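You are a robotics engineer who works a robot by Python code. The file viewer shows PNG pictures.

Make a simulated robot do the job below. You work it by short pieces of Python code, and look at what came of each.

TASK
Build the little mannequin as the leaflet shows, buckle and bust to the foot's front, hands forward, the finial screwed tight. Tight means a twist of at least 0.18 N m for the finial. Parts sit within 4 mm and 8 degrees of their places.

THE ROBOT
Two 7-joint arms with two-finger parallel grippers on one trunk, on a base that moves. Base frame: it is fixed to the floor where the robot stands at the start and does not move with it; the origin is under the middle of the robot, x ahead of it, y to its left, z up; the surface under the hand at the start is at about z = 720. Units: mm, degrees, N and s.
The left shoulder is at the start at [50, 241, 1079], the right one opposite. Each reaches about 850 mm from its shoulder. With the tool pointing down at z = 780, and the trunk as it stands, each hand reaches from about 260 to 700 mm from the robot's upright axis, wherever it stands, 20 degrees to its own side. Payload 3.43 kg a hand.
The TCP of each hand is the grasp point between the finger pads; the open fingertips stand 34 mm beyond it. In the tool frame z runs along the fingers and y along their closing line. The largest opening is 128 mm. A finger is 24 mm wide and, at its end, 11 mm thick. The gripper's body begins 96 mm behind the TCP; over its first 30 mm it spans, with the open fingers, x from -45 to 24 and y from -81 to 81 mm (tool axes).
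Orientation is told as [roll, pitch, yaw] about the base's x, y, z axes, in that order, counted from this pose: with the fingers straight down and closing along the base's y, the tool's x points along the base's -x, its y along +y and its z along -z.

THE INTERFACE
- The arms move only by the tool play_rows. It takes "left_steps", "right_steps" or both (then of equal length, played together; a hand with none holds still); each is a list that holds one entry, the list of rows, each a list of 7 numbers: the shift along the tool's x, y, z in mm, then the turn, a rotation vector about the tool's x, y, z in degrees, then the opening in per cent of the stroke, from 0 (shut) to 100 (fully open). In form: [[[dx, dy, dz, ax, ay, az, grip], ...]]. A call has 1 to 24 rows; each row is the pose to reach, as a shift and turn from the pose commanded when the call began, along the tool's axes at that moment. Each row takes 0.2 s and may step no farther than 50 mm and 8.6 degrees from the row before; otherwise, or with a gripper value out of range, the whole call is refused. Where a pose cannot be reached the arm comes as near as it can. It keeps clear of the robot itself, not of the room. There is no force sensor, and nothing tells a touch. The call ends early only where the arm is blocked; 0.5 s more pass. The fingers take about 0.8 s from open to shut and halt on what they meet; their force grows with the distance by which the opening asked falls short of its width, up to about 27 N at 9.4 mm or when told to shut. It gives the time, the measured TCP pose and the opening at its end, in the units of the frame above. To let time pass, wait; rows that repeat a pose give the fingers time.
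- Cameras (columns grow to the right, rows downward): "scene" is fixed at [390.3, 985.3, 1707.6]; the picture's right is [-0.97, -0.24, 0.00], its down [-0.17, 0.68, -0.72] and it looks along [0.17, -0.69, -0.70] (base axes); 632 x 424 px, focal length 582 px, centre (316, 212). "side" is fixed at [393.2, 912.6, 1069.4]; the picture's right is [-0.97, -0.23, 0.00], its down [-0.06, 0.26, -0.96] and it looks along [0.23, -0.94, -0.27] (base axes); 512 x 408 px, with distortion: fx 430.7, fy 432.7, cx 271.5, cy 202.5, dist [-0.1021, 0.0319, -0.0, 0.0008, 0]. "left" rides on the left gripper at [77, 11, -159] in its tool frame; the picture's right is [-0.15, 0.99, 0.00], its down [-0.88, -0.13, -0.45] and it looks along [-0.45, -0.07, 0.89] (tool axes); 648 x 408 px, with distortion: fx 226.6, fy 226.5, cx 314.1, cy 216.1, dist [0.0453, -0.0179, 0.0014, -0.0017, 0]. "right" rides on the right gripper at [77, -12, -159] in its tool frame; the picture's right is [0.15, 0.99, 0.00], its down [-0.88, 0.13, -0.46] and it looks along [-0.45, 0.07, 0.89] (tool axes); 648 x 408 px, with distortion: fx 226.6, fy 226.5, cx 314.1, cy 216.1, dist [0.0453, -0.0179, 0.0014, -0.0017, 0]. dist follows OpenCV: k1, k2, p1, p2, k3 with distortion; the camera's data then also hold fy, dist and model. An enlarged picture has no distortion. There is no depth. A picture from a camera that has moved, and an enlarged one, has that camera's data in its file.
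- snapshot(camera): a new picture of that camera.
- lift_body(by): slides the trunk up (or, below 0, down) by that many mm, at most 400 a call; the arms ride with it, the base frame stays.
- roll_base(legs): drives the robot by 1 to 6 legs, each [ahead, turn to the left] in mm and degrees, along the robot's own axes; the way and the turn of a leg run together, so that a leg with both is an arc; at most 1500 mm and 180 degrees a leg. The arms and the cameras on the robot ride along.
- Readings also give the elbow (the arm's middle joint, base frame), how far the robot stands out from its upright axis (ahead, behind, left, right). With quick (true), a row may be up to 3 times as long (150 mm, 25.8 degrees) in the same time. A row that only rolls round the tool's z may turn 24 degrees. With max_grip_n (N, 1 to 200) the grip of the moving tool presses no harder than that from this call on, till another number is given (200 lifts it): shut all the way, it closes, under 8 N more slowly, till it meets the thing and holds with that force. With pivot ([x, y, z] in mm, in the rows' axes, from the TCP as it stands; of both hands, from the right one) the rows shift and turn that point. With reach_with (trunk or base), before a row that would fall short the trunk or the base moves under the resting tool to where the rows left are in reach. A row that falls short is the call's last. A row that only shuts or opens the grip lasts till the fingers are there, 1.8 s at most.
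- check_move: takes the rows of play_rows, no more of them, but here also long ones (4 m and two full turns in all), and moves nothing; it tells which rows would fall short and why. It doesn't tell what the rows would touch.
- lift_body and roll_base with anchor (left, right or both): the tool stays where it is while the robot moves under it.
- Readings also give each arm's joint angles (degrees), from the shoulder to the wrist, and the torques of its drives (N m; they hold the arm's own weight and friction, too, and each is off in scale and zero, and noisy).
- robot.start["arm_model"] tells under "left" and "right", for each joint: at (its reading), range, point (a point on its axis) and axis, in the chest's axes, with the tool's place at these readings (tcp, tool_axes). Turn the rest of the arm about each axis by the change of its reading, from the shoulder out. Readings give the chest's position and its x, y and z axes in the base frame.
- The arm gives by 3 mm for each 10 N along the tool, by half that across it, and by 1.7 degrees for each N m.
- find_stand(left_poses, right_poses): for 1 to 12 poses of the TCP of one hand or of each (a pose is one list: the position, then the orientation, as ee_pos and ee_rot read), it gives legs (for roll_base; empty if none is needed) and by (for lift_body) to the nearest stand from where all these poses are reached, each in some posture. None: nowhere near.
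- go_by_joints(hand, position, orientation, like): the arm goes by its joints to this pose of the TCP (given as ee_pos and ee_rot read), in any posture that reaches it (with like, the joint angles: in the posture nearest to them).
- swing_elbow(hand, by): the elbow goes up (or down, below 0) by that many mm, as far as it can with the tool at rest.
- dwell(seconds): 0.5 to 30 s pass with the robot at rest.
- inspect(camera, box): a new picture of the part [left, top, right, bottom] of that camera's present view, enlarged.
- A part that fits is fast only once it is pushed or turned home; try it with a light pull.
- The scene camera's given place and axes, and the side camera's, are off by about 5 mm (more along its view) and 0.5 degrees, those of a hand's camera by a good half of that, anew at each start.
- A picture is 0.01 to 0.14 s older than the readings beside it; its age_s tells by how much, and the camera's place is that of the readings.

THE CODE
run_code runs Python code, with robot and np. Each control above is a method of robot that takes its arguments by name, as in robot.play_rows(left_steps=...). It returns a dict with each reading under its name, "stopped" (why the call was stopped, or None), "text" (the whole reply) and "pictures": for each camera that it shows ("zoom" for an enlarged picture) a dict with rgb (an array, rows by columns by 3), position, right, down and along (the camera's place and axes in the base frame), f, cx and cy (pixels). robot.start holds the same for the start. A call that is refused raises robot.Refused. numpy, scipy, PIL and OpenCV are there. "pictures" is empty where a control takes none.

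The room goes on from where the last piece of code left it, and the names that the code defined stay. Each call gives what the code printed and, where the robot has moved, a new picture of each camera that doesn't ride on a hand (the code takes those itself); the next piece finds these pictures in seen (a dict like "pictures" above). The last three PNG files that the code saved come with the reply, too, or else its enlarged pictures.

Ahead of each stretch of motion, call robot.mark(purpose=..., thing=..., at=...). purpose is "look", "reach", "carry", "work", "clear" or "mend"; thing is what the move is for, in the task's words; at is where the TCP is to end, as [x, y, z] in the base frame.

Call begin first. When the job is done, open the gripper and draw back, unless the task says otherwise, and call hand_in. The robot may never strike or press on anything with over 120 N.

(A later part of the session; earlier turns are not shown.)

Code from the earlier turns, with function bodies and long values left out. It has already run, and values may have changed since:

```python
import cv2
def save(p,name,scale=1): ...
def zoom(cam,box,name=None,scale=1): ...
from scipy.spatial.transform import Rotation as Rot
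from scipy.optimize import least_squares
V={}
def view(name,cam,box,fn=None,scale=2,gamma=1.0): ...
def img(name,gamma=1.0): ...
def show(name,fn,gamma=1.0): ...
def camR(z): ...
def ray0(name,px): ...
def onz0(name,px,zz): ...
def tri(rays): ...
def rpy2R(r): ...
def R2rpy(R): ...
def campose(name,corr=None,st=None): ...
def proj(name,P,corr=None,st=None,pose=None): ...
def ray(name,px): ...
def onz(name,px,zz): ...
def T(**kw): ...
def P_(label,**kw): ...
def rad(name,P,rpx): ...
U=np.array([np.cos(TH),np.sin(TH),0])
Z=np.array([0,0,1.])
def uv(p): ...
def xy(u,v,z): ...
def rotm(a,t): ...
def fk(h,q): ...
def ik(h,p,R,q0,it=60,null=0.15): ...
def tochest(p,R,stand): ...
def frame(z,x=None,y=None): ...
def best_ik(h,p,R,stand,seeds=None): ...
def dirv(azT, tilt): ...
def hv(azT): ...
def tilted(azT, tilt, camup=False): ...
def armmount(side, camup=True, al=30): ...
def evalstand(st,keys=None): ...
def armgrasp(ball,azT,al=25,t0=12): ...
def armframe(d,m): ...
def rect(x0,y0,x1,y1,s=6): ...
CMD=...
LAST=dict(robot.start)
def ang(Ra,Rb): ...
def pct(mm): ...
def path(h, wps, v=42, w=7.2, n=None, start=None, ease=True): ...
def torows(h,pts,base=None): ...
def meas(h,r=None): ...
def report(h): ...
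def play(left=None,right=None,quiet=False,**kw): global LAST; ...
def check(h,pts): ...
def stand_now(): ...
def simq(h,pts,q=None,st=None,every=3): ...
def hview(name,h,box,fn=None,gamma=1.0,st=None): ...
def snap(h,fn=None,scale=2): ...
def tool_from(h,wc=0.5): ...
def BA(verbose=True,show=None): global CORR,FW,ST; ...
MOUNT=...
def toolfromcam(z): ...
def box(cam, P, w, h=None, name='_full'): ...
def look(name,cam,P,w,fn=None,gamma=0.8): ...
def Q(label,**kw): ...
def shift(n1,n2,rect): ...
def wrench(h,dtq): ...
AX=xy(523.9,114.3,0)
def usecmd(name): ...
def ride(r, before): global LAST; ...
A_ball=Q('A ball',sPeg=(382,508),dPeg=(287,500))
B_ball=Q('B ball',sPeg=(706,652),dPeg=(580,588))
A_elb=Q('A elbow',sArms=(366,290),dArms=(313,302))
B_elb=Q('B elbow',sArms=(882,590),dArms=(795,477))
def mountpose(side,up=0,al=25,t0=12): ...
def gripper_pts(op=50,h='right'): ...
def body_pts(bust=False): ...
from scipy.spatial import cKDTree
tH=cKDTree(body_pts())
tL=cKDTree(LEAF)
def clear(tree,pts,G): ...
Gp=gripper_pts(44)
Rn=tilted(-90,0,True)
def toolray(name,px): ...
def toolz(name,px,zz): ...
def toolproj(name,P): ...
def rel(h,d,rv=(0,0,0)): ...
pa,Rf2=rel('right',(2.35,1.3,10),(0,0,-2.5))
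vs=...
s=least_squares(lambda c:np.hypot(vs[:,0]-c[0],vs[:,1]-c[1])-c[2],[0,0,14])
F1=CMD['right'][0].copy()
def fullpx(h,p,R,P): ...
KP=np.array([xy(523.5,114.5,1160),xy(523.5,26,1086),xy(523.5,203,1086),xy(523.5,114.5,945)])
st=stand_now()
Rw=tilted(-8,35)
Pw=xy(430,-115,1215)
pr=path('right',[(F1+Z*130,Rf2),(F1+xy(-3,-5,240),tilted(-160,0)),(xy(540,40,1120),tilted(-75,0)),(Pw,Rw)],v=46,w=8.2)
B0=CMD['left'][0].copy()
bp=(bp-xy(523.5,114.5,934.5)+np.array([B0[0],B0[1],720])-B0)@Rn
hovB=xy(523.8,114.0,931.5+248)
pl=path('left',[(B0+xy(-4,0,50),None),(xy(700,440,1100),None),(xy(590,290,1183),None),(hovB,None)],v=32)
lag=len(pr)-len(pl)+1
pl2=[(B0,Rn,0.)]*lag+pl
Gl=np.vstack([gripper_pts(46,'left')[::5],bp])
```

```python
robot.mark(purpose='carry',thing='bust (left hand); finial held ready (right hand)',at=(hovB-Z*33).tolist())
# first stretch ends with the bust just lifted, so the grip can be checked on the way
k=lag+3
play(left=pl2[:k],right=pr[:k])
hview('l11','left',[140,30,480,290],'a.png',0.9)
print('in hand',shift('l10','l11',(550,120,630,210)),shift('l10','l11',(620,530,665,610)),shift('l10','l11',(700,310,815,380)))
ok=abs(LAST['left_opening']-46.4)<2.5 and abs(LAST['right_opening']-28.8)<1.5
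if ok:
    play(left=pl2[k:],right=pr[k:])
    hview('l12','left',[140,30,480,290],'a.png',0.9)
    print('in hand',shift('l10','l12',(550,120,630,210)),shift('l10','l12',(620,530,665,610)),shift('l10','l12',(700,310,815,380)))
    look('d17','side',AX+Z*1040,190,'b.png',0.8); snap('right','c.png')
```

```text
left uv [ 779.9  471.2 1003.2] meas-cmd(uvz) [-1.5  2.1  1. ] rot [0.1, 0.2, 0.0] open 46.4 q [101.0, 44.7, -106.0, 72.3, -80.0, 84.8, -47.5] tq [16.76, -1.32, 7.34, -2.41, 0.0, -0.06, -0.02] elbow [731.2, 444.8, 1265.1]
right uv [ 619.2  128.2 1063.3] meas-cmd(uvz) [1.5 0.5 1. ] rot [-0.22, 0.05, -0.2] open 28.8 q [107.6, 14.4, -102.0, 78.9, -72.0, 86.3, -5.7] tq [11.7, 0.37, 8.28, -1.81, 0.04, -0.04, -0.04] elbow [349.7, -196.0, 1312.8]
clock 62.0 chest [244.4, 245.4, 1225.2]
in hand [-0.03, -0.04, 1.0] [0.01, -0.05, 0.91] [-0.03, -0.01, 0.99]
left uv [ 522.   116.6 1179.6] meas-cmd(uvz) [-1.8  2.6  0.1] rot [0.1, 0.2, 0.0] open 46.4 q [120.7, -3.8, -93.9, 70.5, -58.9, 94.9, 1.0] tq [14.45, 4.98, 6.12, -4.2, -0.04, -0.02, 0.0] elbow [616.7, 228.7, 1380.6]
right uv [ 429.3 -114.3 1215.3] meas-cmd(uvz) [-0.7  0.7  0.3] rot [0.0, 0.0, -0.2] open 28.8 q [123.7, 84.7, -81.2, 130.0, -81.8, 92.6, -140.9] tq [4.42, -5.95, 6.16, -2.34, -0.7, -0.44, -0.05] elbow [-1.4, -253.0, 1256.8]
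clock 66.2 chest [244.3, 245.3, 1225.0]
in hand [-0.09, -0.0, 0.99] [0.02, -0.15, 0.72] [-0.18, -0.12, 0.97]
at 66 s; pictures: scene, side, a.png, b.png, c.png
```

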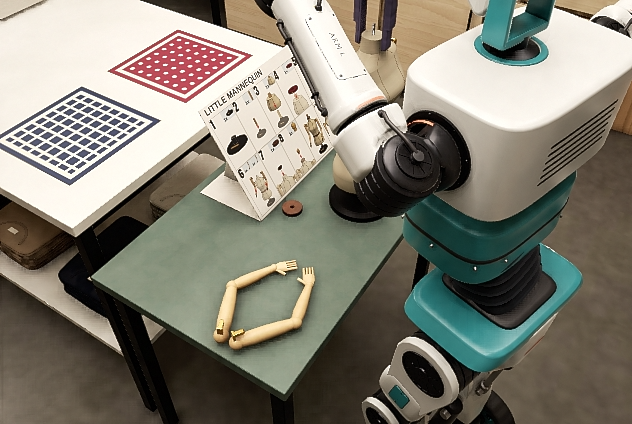

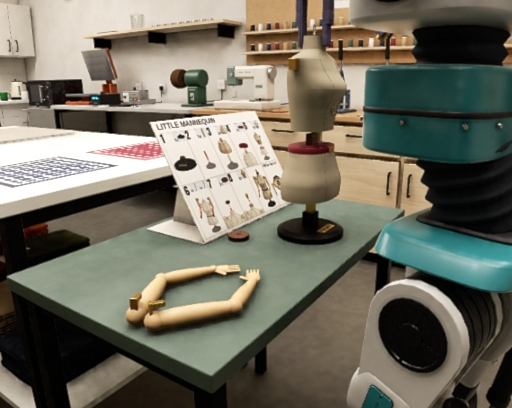

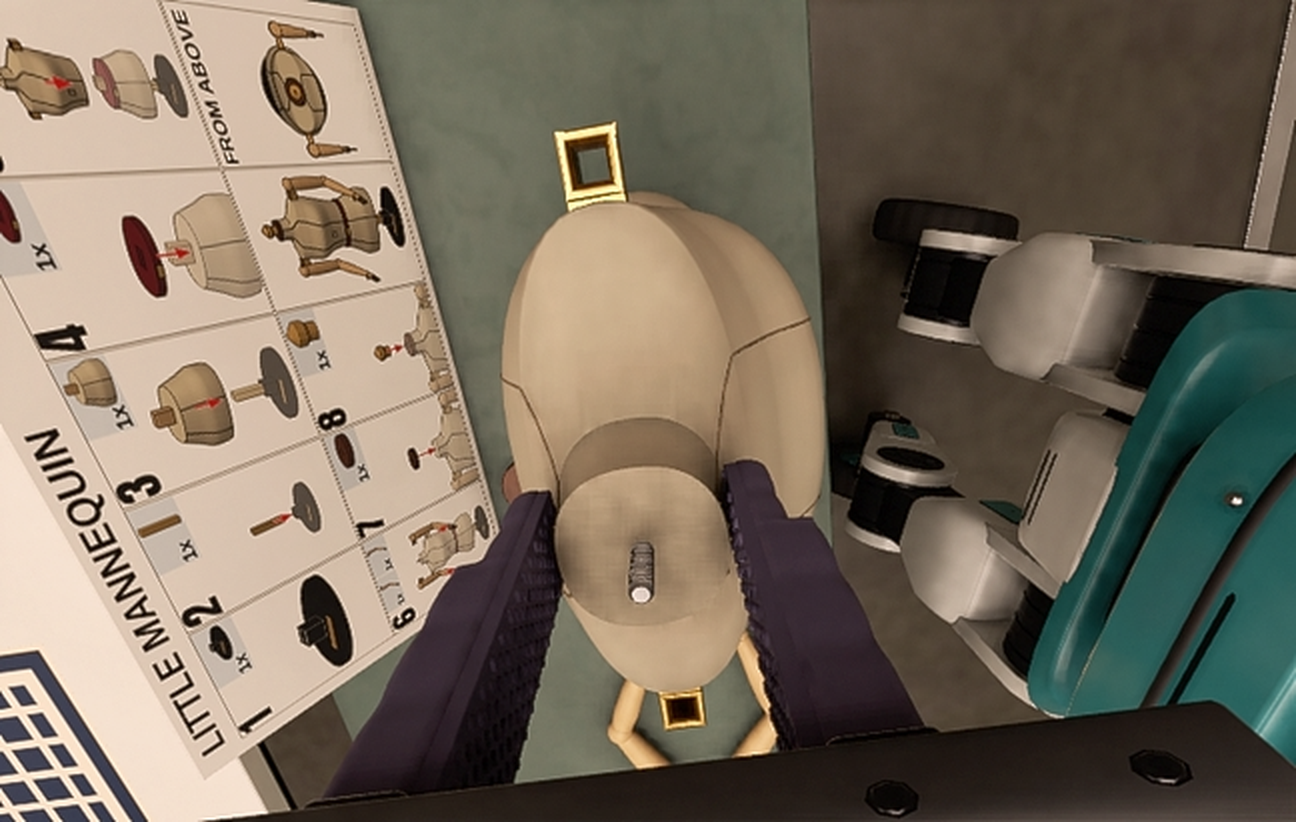

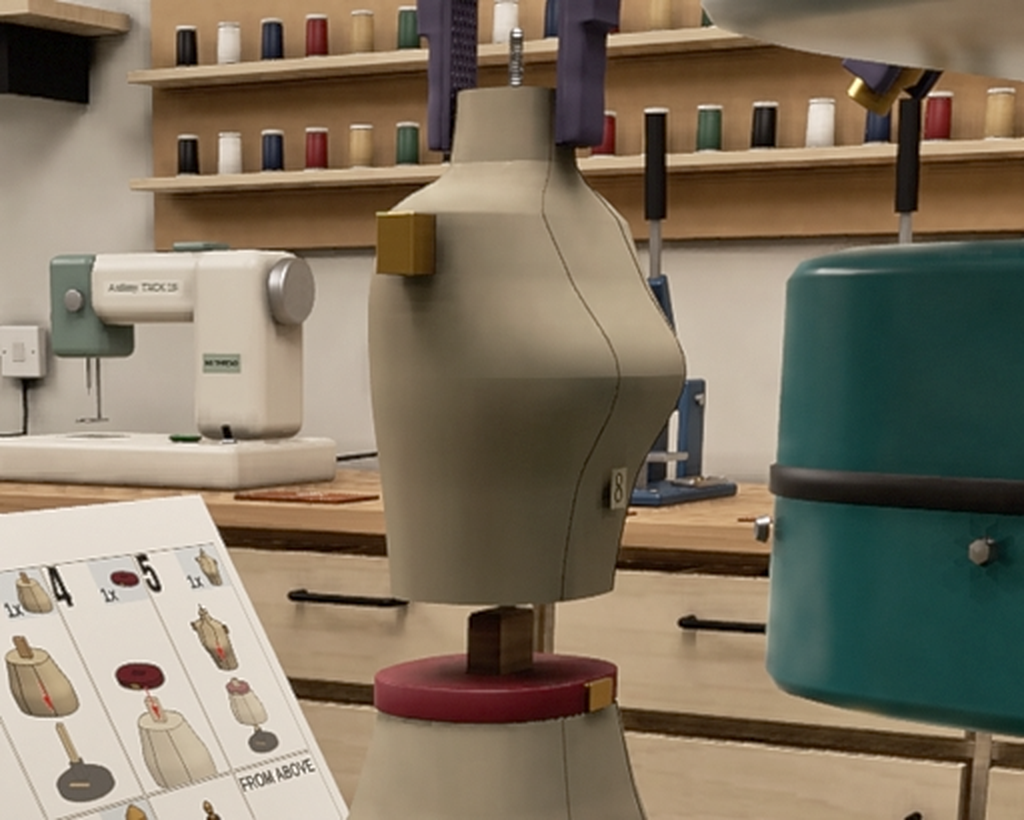

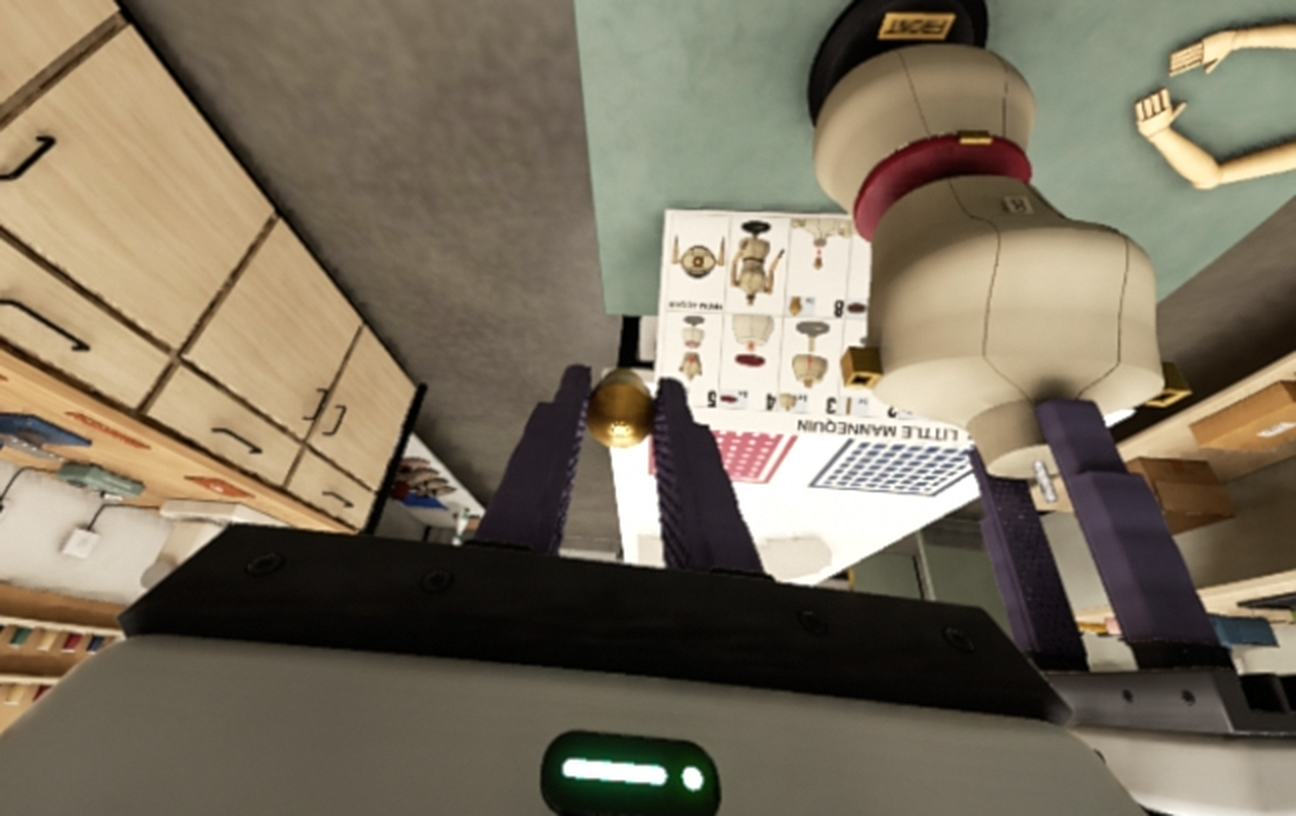

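```python
look('d18','side',AX+Z*945,75,'a.png',0.7); hview('r8','right',[415,35,545,120],'b.png',0.8); hview('r9','right',[410,150,610,270],'c.png',0.8)
look('d19','side',AX+Z*1160,90)
```

```text
at 66 s; pictures: a.png, b.png, c.png
```

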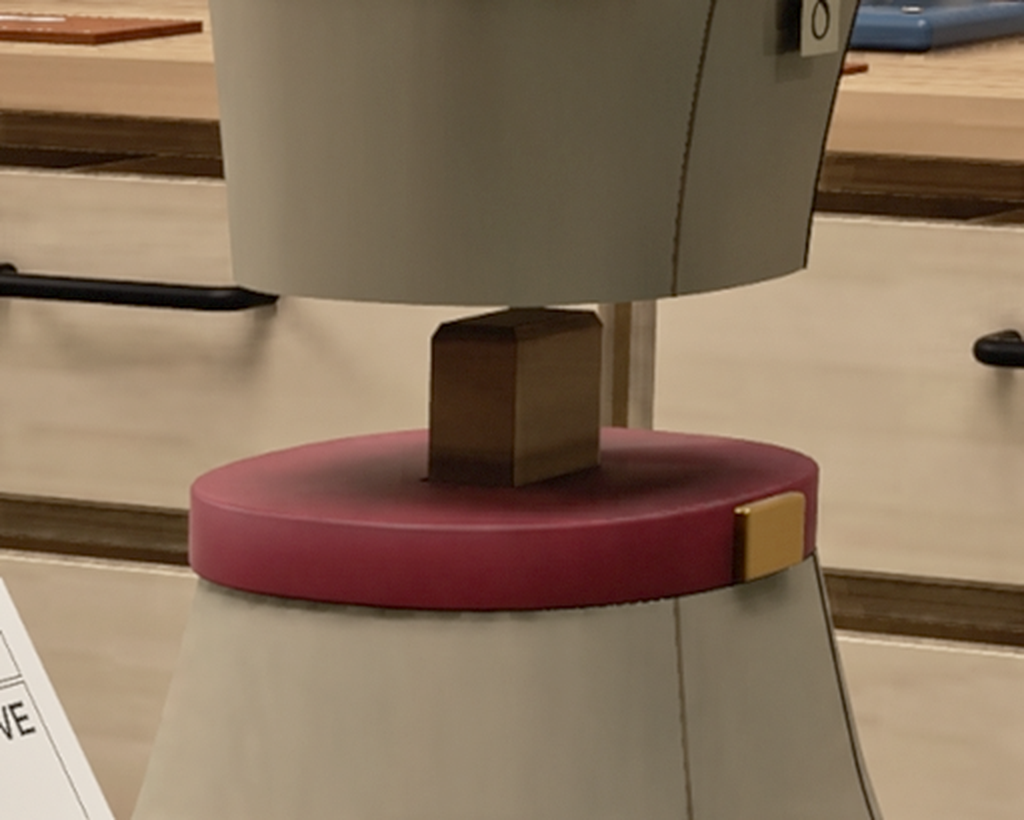

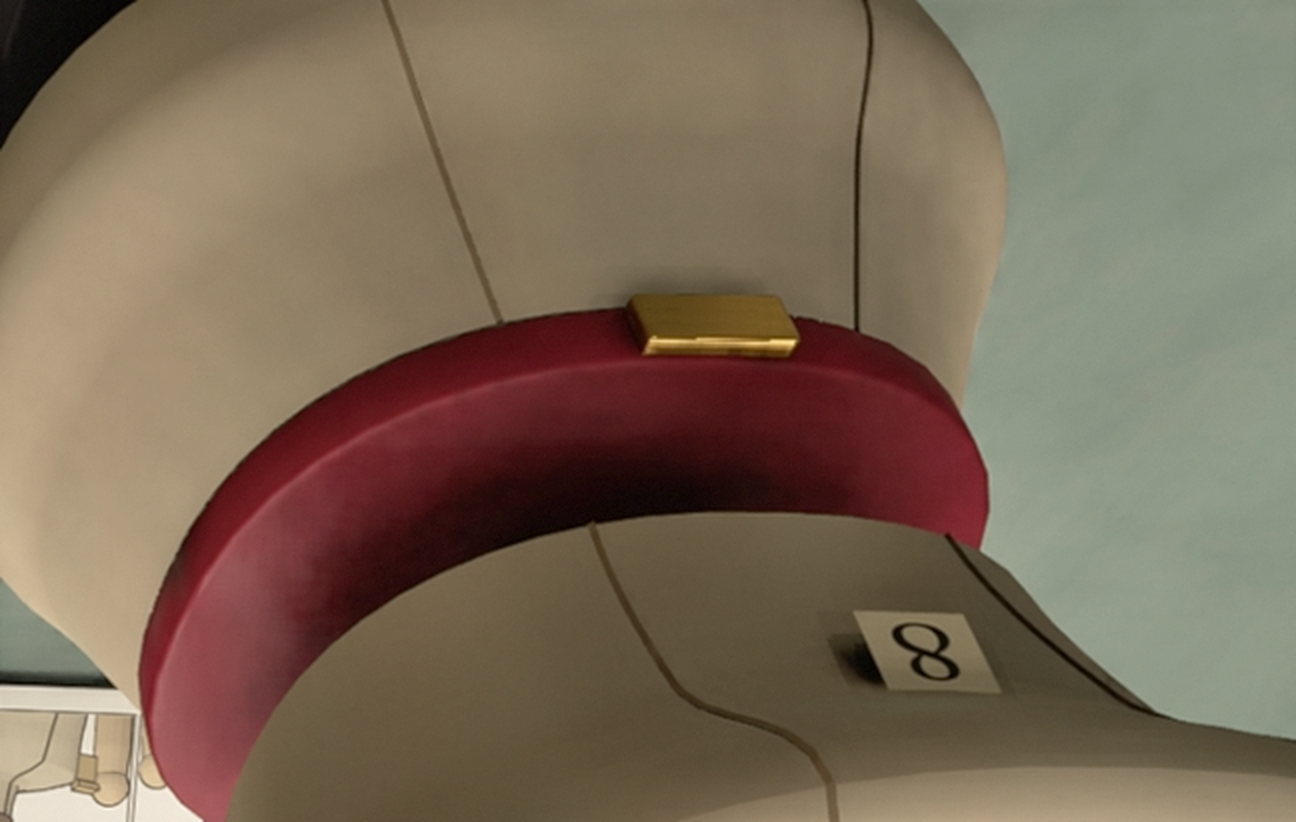

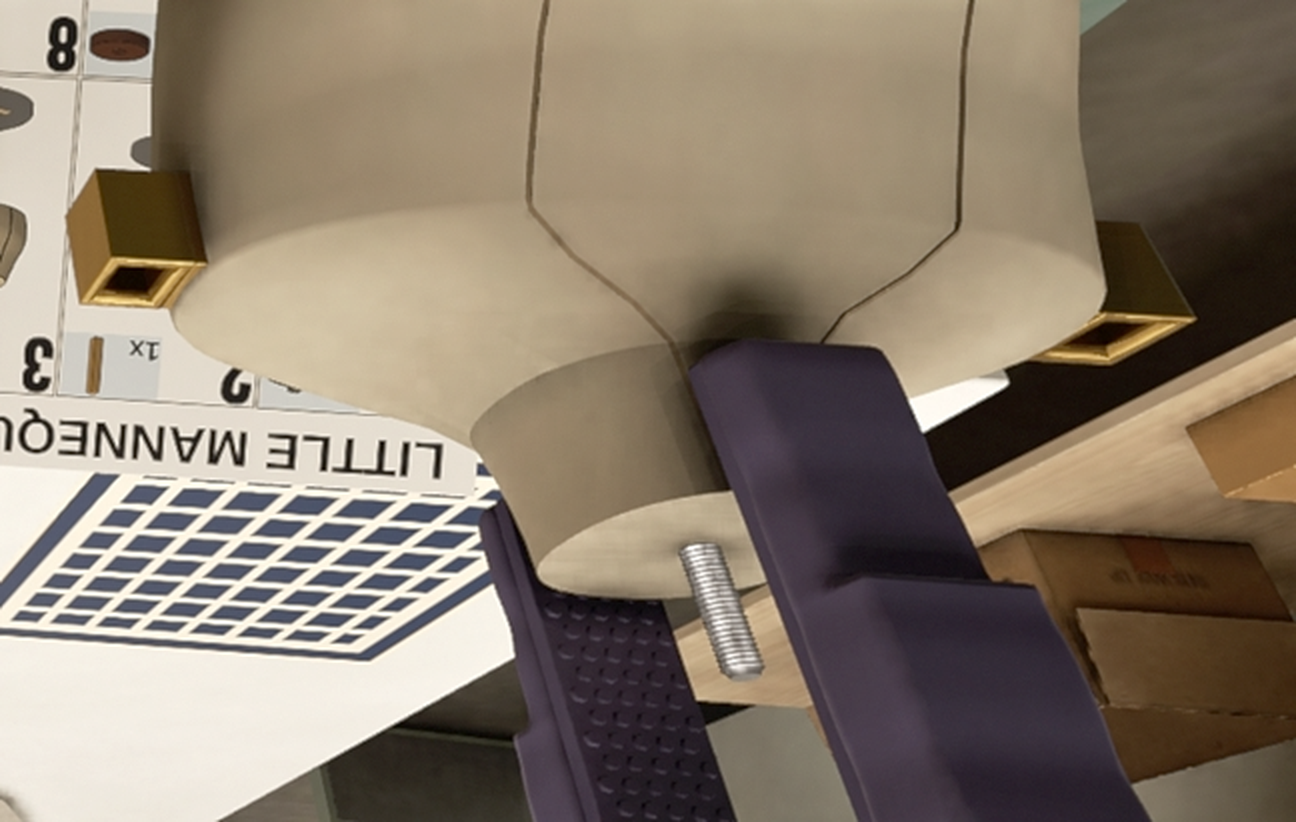

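```python
bl=Q('bust seam L',d18=(674,297),r8=(947,534)); br=Q('bust seam R',d18=(807,268),r8=(592,523))
hl=Q('hip seam L',d18=(675,599),r8=(857,331)); hr=Q('hip seam R',d18=(814,552),r8=(502,324))
print('bust-hip',uv((bl+br)/2-(hl+hr)/2),'yaw',np.degrees(np.arctan2(*(uv(bl-br)[[0,1]]))),np.degrees(np.arctan2(*(uv(hl-hr)[[0,1]]))))
st_=Q('stud top',d17=(517,29),r9=(744,676),l12=(641,595)); Q('stud base',d17=(515,86),r9=(700,550))
Q('buckle TL',d18=(746,506),r8=(800,339));Q('buckle TR',d18=(805,494),r8=(646,339))
sR=np.mean([onz('l12',p,st_[2]-74) for p in[(554,131),(616,122),(624,191),(566,200)]],0); sL=np.mean([onz('l12',p,st_[2]-74) for p in[(660,694),(703,689),(707,726),(665,731)]],0)
print(uv(sR),uv(sL),uv((sR+sL)/2),np.degrees(np.arctan2(*(uv(sL-sR)[[0,1]]))))
# tenon from the side view, on the plane of its known height
print('tenon px now',[ (431,337),(518,341),(602,324)],'if on axis',proj('d18',[xy(523.5+a,114.5+b,957.8) for a,b in((8,16),(-8,16),(-8,-16))]))
print('bust bottom on axis',proj('d18',xy(523.5,114.5,968)),'seen centre',(233+807)/2)
```

```text
bust seam L [482.1 141.  968.1] err [0.3 0.3]
bust seam R [481.9  91.3 968.2] err [0.1 0.1]
hip seam L [480.5 141.  919.9] err [0.2 0.2]
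hip seam R [480.4  87.9 920.5] err [0.1 0.1]
bust-hip [ 1.6  1.7 47.9] yaw 0.22094253682090445 0.0713048599713759
stud top [ 521.4  116.2 1192.1] err [0.2 0.2 0.2]
stud base [ 521.1  116.3 1169.8] err [1.1 1.1]
buckle TL [475.2 125.6 933.1] err [0.7 0.7]
buckle TR [475.4 103.6 932.7] err [0.1 0.1]
[ 521.3   26.8 1118.1] [ 520.6  205.5 1118.1] [ 521.   116.2 1118.1] -0.1943999897312142
tenon px now [(431, 337), (518, 341), (602, 324)] if on axis [[430.8 337.7]
 [517.1 343.6]
 [604.4 323.8]]
bust bottom on axis [519.7 269.1] seen centre 520.0
at 66 s; pictures: none, as the robot has not moved
```

```python
a=CMD['left'][0]+xy(1.3,-1.7,-3)
pl=path('left',[(a,None),(a-Z*33,None)],v=7)
robot.mark(purpose='carry',thing='bust',at=pl[-1][0].tolist())
play(left=pl)
look('d20','side',AX+Z*945,75,'a.png',0.7); hview('l13','left',[140,30,480,290],gamma=0.9)
print('in hand',shift('l10','l13',(550,120,630,210)),shift('l10','l13',(700,310,815,380)),uv(toolfromcam(V['l13'])[0]),uv(CMD['left'][0]))
```

```text
left uv [ 524.2  111.9 1145.4] meas-cmd(uvz) [-0.9 -0.4  1.9] rot [0.1, 0.2, 0.0] open 46.4 q [118.4, -3.7, -96.8, 73.4, -60.3, 90.4, 2.0] tq [12.95, 2.97, 5.05, -3.67, 0.03, -0.03, -0.03] elbow [623.5, 226.7, 1367.1]
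clock 67.9 chest [244.4, 245.1, 1225.2]
in hand [-0.04, 0.11, 0.99] [-0.09, -0.05, 0.97] [ 524.1  111.9 1146.1] [ 525.1  112.3 1143.5]
at 68 s; pictures: scene, side, a.png
```

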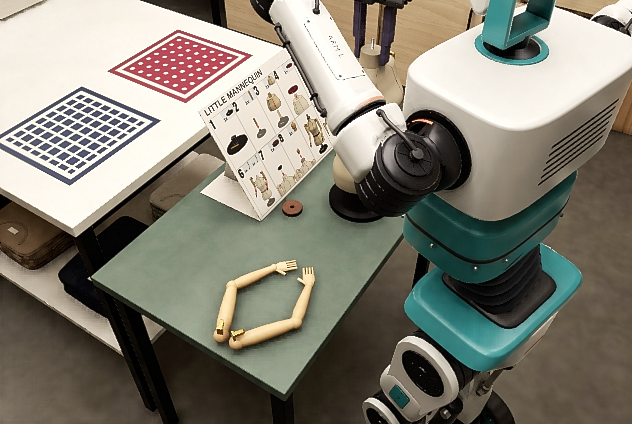

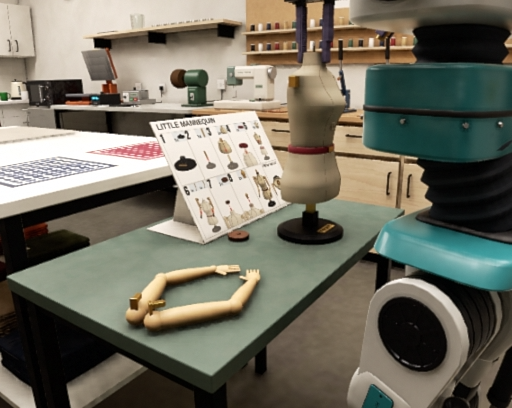

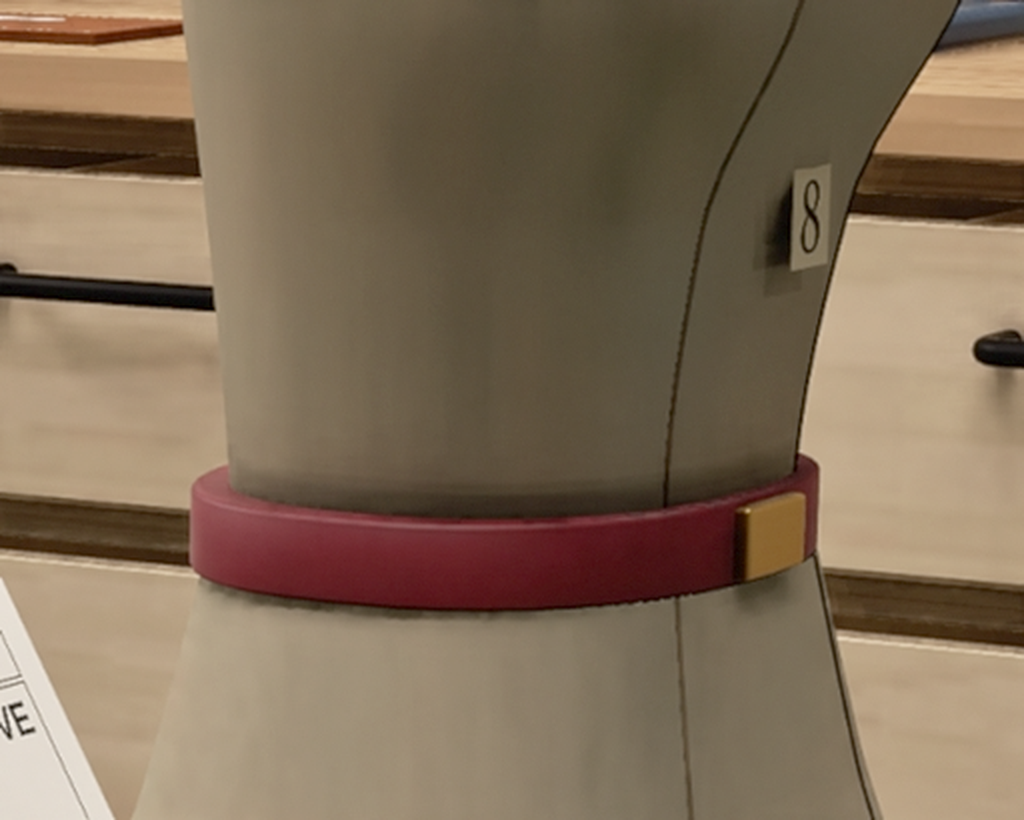

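```python
from scipy.ndimage import map_coordinates
view('sArms3','scene',[205,250,325,355]); print('moved?',shift('sArms','sArms3',(200,540,480,800)))
def profile(name,ball,elb):
    a=V[name]['rgb'].astype(float); s_=(a[...,0]-a[...,1]); d=(elb-ball)/np.linalg.norm(elb-ball); o=campose(name)[0]; out=[]
    for t in range(-10,130,8):
        c=ball+d*t; n=np.cross(d,c-o); n/=np.linalg.norm(n); ls=np.arange(-19,19,0.1)
        px=proj(name,c+ls[:,None]*n)/2-0.5; val=map_coordinates(s_,[px[:,1],px[:,0]],order=1); ins=ls[val>8]
        out.append((t,round(ins.min(),1),round(ins.max(),1)))
    print([(t,float(round((b-a_)/2,1)),float(round((a_+b)/2,1))) for t,a_,b in out])
profile('sArms',B_ball,B_elb); profile('sArms',A_ball,A_elb)
for nm,a,b in[('A ball',(382,508),(287,500)),('B ball',(706,652),(580,588))]: pass
Q('A plate',l10=(1141,623),sPeg=(345,358),dPeg=(245,228)); Q('B plate',l10=(1196,603),sPeg=(613,460),dPeg=(491,284))
Q('A elbow',l10=(1013,413),sArms=(366,290),dArms=(313,302))
```

```text
moved? [-0.0, 0.01, 0.99]
[(-10, 14.4, 4.4), (-2, 16.4, 2.4), (6, 16.0, 2.8), (14, 15.4, 3.4), (22, 14.6, 1.8), (30, 14.6, 1.0), (38, 14.6, 1.0), (46, 14.6, 1.1), (54, 14.8, 0.9), (62, 14.6, 1.0), (70, 14.2, 1.1), (78, 13.8, 1.2), (86, 13.4, 1.1), (94, 13.0, 1.0), (102, 12.4, 1.0), (110, 11.6, 1.1), (118, 12.1, 1.0), (126, 15.4, 3.5)]
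[(-10, 15.6, -3.4), (-2, 17.2, -1.8), (6, 15.1, 0.2), (14, 16.2, -2.8), (22, 14.1, 0.0), (30, 14.8, -0.2), (38, 15.0, -0.5), (46, 15.0, -0.5), (54, 15.0, -0.6), (62, 15.0, -0.8), (70, 14.8, -0.8), (78, 14.3, -1.0), (86, 13.8, -1.0), (94, 13.5, -1.2), (102, 12.8, -1.3), (110, 12.1, -1.5), (118, 13.2, -2.0), (126, 15.3, -3.7)]
A plate [554.4 622.  765.3] err [0.9 0.9 1.2]
B plate [527.6 616.  764. ] err [1.9 1.6 1.8]
A elbow [615.7 509.8 736.8] err [1.4 0.4 1.1]
at 68 s; pictures: 177_zoom.png
```

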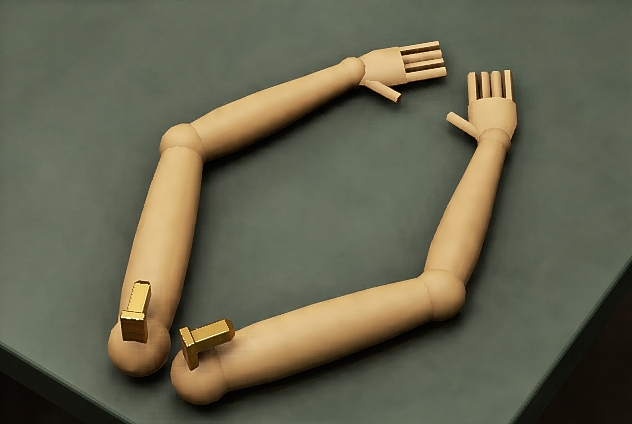

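```python
def armgrasp(ball,azT,al=25,t0=14,dep=14.0):
    R=tilted(azT,90-al,True); a=np.radians(al)
    tip=ball+hv(azT)*(t0+dep/np.tan(a)+12*np.sin(a))+Z*(-dep+12*np.cos(a))
    return tip-34*R[:,2],R
Bb=xy(520.0,616.0,736.3); azB=-125.3
g1,Rg1=armgrasp(Bb,azB,30,48)
b=CMD['left'][0].copy(); b[2]=1145.5
pre=g1+Z*55
pl=[(b,Rn,0.),(b,Rn,pct(66))]+path('left',[(b+xy(0,60,22),Rn,pct(62)),(xy(520,330,1110),tilted(-100,20,True),pct(50)),(xy(500,540,900),tilted(-121,52,True),pct(46)),(pre,Rg1,pct(46))],start=(b,Rn,pct(66)),v=46)
print(len(pl)); q=simq('left',pl,every=3)
tB=cKDTree(np.vstack([body_pts(True),[xy(523.5+du,114.5+s*dv,z) for du in(-8,8) for s in(-1,1) for dv in(81,97) for z in(1063,1074,1085)]]))
GL=gripper_pts(62,'left'); print('clear',[round(clear(tB,[p],GL)) for p in pl[:8]])
g2,Rg2=armgrasp(Bb+xy(-25,0,0),azB,25,14)
q=simq('left',path('left',[(g1,None),(g2,Rg2)],start=(pre,Rg1,0)),q)
def hang(mz,al=25):  # arm hanging, medial direction at table azimuth mz
    m=hv(mz); a=np.radians(al); return frame(-np.cos(a)*Z-np.sin(a)*m,x=np.cos(a)*m-np.sin(a)*Z)
def armpose(ballw,mz,pitch,al=25):  # pitch 0 = lying, 90 = hanging
    d=hv(mz)*np.cos(np.radians(pitch))-Z*np.sin(np.radians(pitch)); m=hv(mz)*np.sin(np.radians(pitch))+Z*np.cos(np.radians(pitch))
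    p,R=armgrasp(np.zeros(3),0,al); M=armframe(d,m)@armframe(U,Z).T
    return ballw+M@p,M@R
wps=[armpose(xy(495,610,790),azB,3),armpose(xy(520,520,1000),-85,45),armpose(xy(560,420,1120),-20,80),armpose(xy(600,280,1150),40,90),armpose(xy(620,120,1150),80,90),armpose(xy(523.5,0,1115),90,90)]
pc=path('left',wps,start=(g2,Rg2,0),v=45,w=8); print(len(pc)); simq('left',pc,q,every=3)
```

```text
18
0 [118.  -4. -97.  73. -60.  90.   2.] err 0.0 margin 19
3 [122.   6. -97.  84. -58.  91.   3.] err 0.0 margin 24
6 [115.  42. -92. 119. -65.  79.  -4.] err 0.0 margin 25
9 [100.  78. -93. 131. -64.  71. -38.] err 0.0 margin 13
12 [  84.   93. -102.  119.  -53.   67.  -88.] err 0.0 margin 25
15 [  62.   82. -107.   89.  -34.   71. -132.] err 0.0 margin 40
17 [  51.   74. -102.   76.  -30.   76. -142.] err 0.0 margin 30
clear [5, 5, 6, 26, 46, 44, 62, 94]
0 [  47.   71. -100.   72.  -29.   76. -143.] err 0.0 margin 29
3 [  33.   62.  -88.   52.  -30.   88. -151.] err 0.0 margin 21
36
0 [  34.   67.  -88.   60.  -30.   85. -148.] err 0.0 margin 24
3 [  48.   92.  -89.  100.  -39.   64. -119.] err 0.0 margin 44
6 [ 53. 103. -74. 127. -63.  55. -69.] err 0.0 margin 17
9 [ 58.  91. -56. 138. -82.  74. -16.] err 0.0 margin 6
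12 [ 72.  71. -56. 131. -81.  99.  18.] err 0.0 margin 13
15 [ 98.  58. -80. 118. -72. 104.  42.] err 0.0 margin 11
18 [112.  47. -98. 103. -60. 102.  59.] err 0.0 margin 13
21 [ 113.   43. -100.   95.  -54.   98.   77.] err 0.0 margin 17
24 [111.  38. -98.  89. -51.  92.  99.] err 0.0 margin 23
27 [110.  32. -98.  85. -52.  81. 123.] err 0.0 margin 34
30 [ 116.   18. -106.   80.  -52.   65.  149.] err 0.0 margin 23
33 [ 130.   -5. -124.   79.  -32.   46.  161.] err 0.0 margin 11
35 [ 135.  -14. -129.   78.  -21.   40.  162.] err 0.0 margin 9
at 68 s; pictures: none, as the robot has not moved
```

```python
pl=[(b,Rn,0.),(b,Rn,pct(66))]+path('left',[(b+xy(0,60,22),Rn,pct(62)),(xy(570,350,1080),tilted(-102,22,True),pct(50)),(xy(520,540,890),tilted(-121,52,True),pct(46)),(pre,Rg1,pct(46))],start=(b,Rn,pct(66)),v=46)
print(len(pl),[round(clear(tB,[p],GL)) for p in pl[:8]]); check('left',pl)
robot.mark(purpose='clear',thing='bust',at=pl[4][0].tolist())
robot.mark(purpose='reach',thing='first arm',at=g1.tolist())
play(left=pl)
look('l14','left',Bb+hv(azB)*40,260,'a.png',0.9); look('d21','side',xy(500,590,770),170,'b.png',0.8); hview('r10','right',[400,110,610,250],'c.png',0.8)
```

```text
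18 [5, 5, 7, 27, 44, 38, 61, 95]
every row is in reach
left uv [492.1 579.1 804. ] meas-cmd(uvz) [ 0.3  3.  -0.7] rot [-0.13, 0.16, -0.19] open 46.4 q [60.1, 72.6, -115.7, 75.2, -24.9, 75.1, -145.1] tq [6.89, 5.38, 3.61, -1.17, 0.52, 0.87, 0.09] elbow [668.5, 594.7, 1164.4]
clock 72.4 chest [244.9, 245.7, 1226.9]
at 72 s; pictures: scene, side, a.png, b.png, c.png
```

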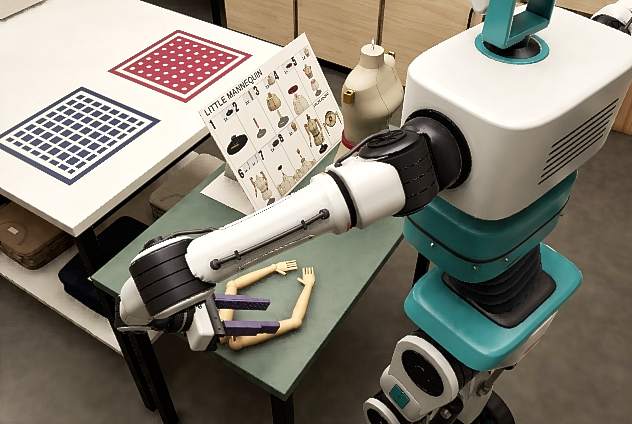

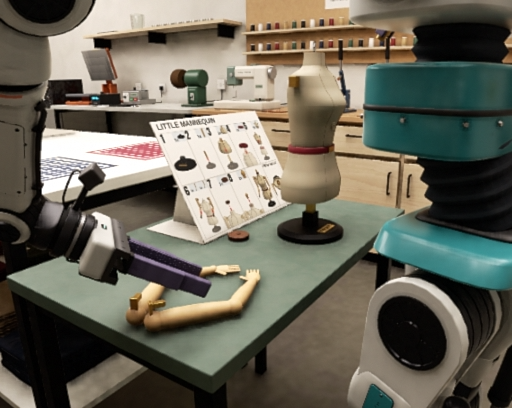

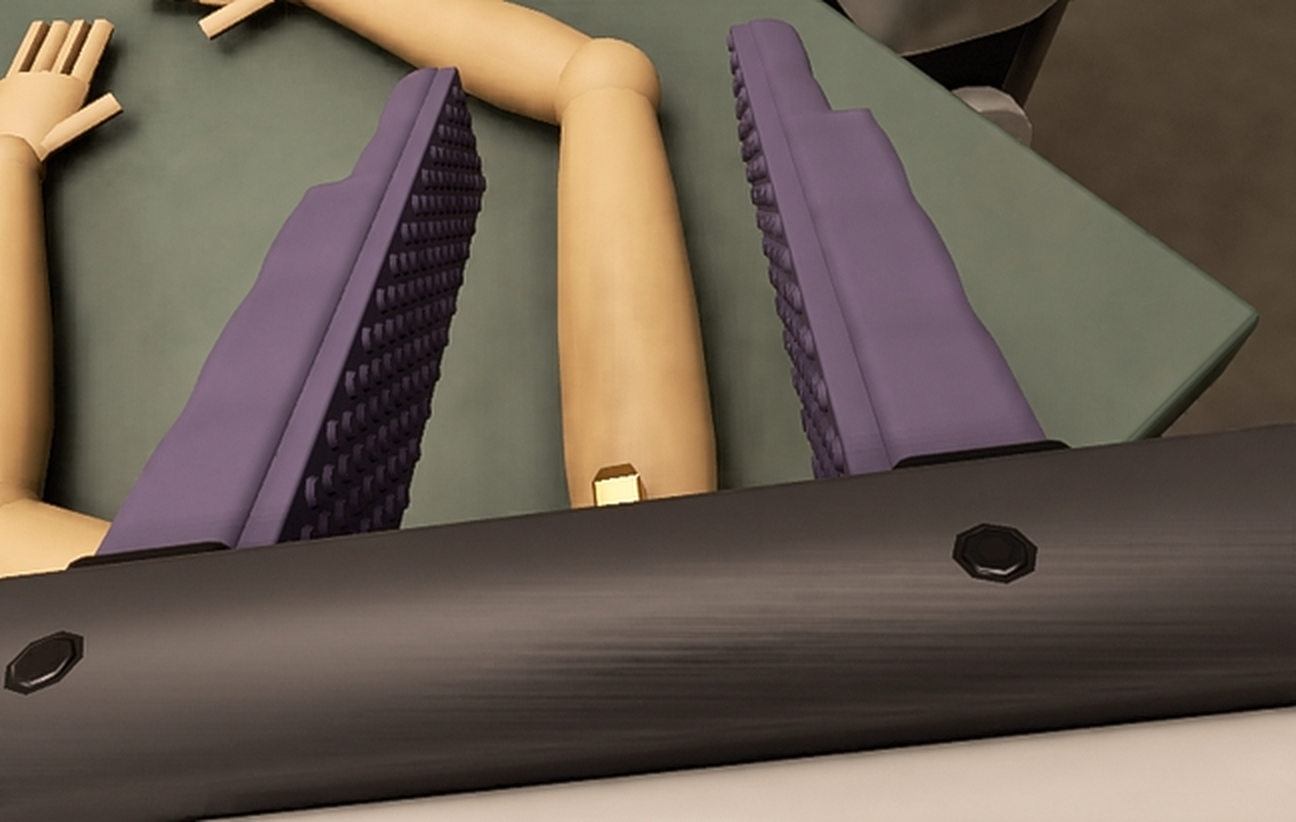

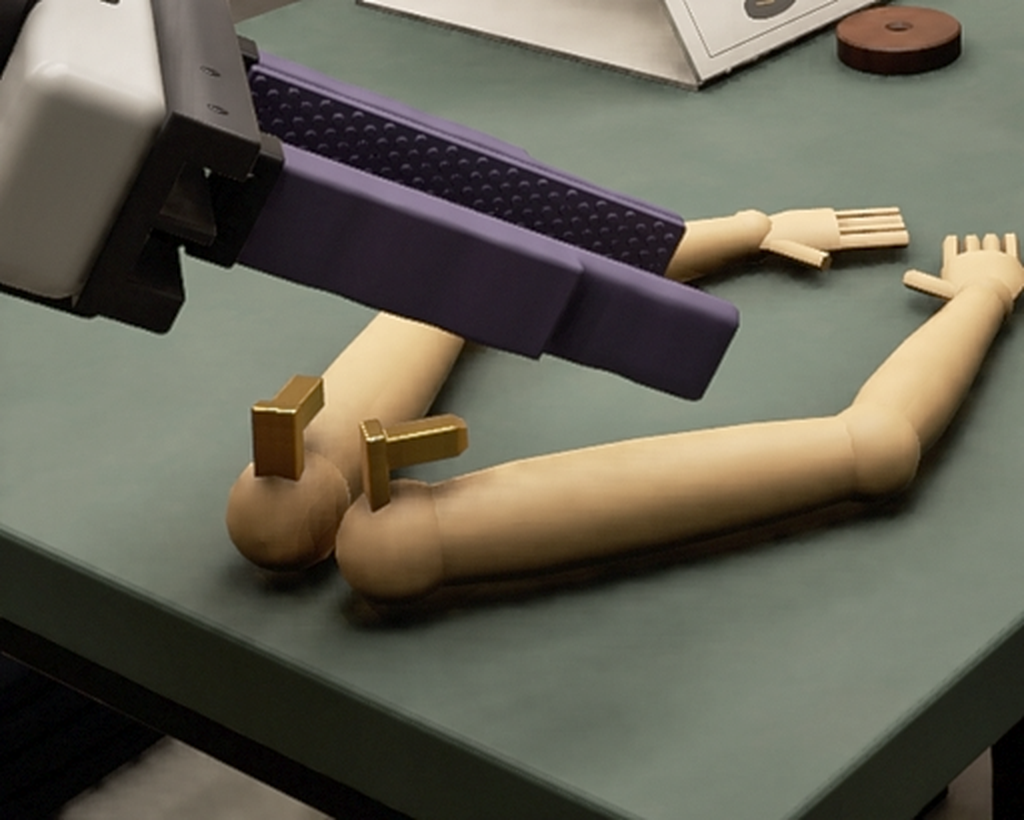

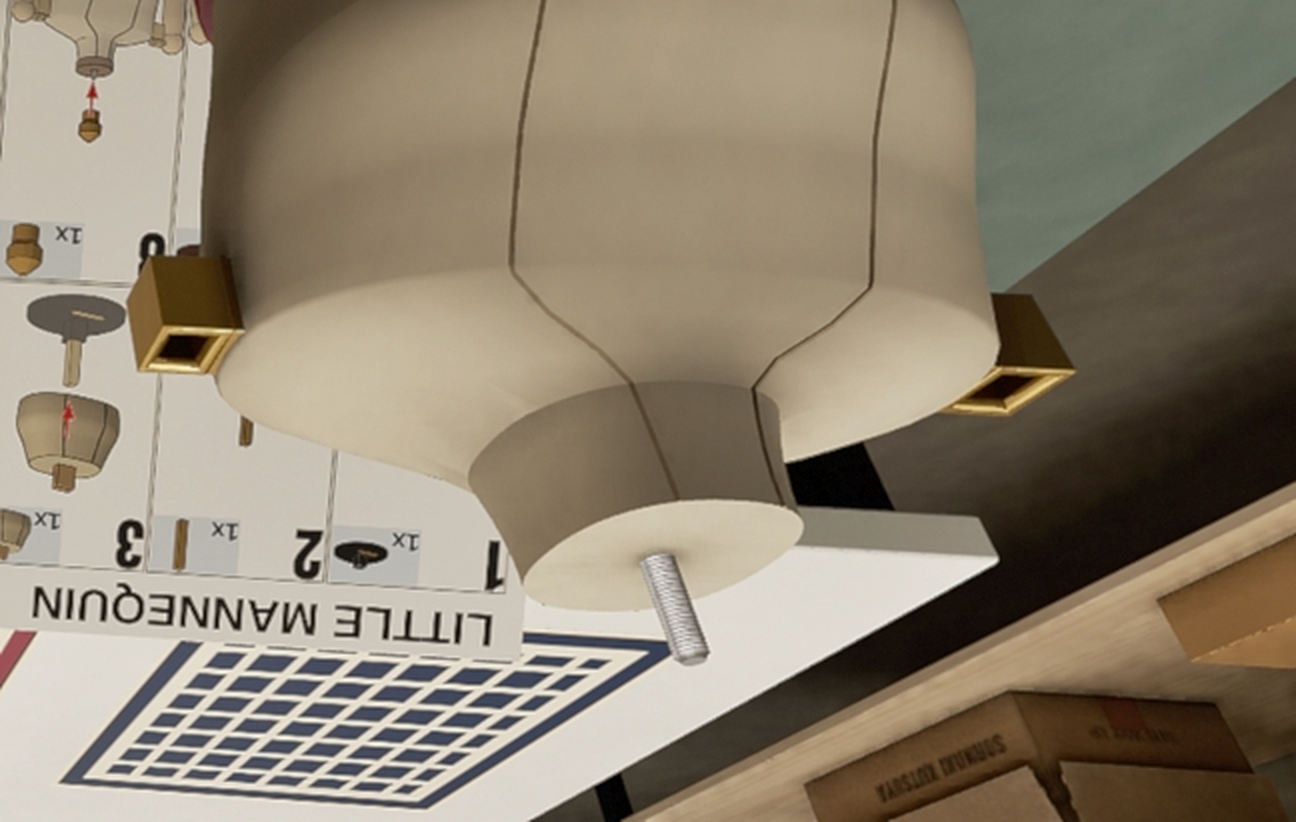

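```python
n=usecmd('l14'); dB=hv(azB); lB=hv(azB-90)
print('tool',uv(toolfromcam(V['l14'])[0]),uv(CMD['left'][0]))
for nn in('l14',n):
  for nm,px,zz in[('elbow',(608,89),735.3),('mid',(634,400),736),('peg',(617,484),766)]:
    p=onz(nn,px,zz)-Bb; print(nn,nm,round(p@dB,1),round(p@lB,1))
Q('elbow',l14=(608,89),sArms=(882,590),dArms=(795,477)); Q('corner',l14=(1259,316),sC=(799,716))
def arm_pts(side):  # arm frame: x along the upper arm, z medial; side=+1: forearm bends to +y (arm B)
    P=[]; t=np.linspace(0,2*np.pi,20,endpoint=False)
    def tube(a,b,rs):
        a=np.array(a,float); b=np.array(b,float); L=np.linalg.norm(b-a); d=(b-a)/L; n1=np.cross(d,Z); n1/=np.linalg.norm(n1); n2=np.cross(d,n1)
        for s in np.arange(0,L+0.1,3): 
            r_=np.interp(s/L,np.linspace(0,1,len(rs)),rs); P.append(a+d*s+r_*(np.outer(np.cos(t),n1)+np.outer(np.sin(t),n2)))
    tube((-16,0,0),(16,0,0),[0,10.6,13.9,15.5,16,15.5,13.9,10.6,0]); tube((0,0,0),(124,0,0),[12,14,14.5,14.3,13,12])
    tube((124,0,0),(186,side*84,-5),[12,12,10,7]); tube((186,side*84,-5),(222,side*117,-7),[8,13,11])
    for x in np.arange(-3,22,2.):
        for y in(-5.5,5.5): 
            for z in((15,19,23,27,31) if x<2 else(21,29.5)): P.append(np.array([[x,y*(1 if x<2 else 0.73),z]]))
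    return np.vstack(P)
APTS={'B':arm_pts(1),'A':arm_pts(-1)}
Ab=xy(555.4,620.0,736.3); azA=-61.3
tA=cKDTree(Ab+APTS['A']@armframe(hv(azA),Z)[:,[2,1,0]].T*[1,1,1]) if False else None
def armR(d,m): return np.array([d,np.cross(m,d),m]).T
tA=cKDTree(Ab+APTS['A']@armR(hv(azA),Z).T)
G44=gripper_pts(44,'left')
print('clear A at g1',clear(tA,[(g1+Z*z,Rg1,0) for z in(0,10,20,30)],G44),'g2',clear(tA,[(g2,Rg2,0)],gripper_pts(40,'left')))
look('s22','scene',AX+Z*1110,110,'a.png',0.9); look('d22','side',AX+Z*1110,90,'b.png',0.8)
```

```text
tool [491.6 578.4 804.5] [491.8 576.2 804.7]
l14 elbow 124.3 -1.6
l14 mid 43.3 -2.1
l14 peg 15.4 -3.7
l14c elbow 125.9 -3.2
l14c mid 45.0 -3.6
l14c peg 17.1 -5.1
elbow [449.1 513.8 734.6] err [0.5 0.7 0.2]
corner [384.6 648.1 718.3] err [0. 0.]
clear A at g1 5.174567867944492 g2 4.932744928190889
at 72 s; pictures: a.png, b.png
```

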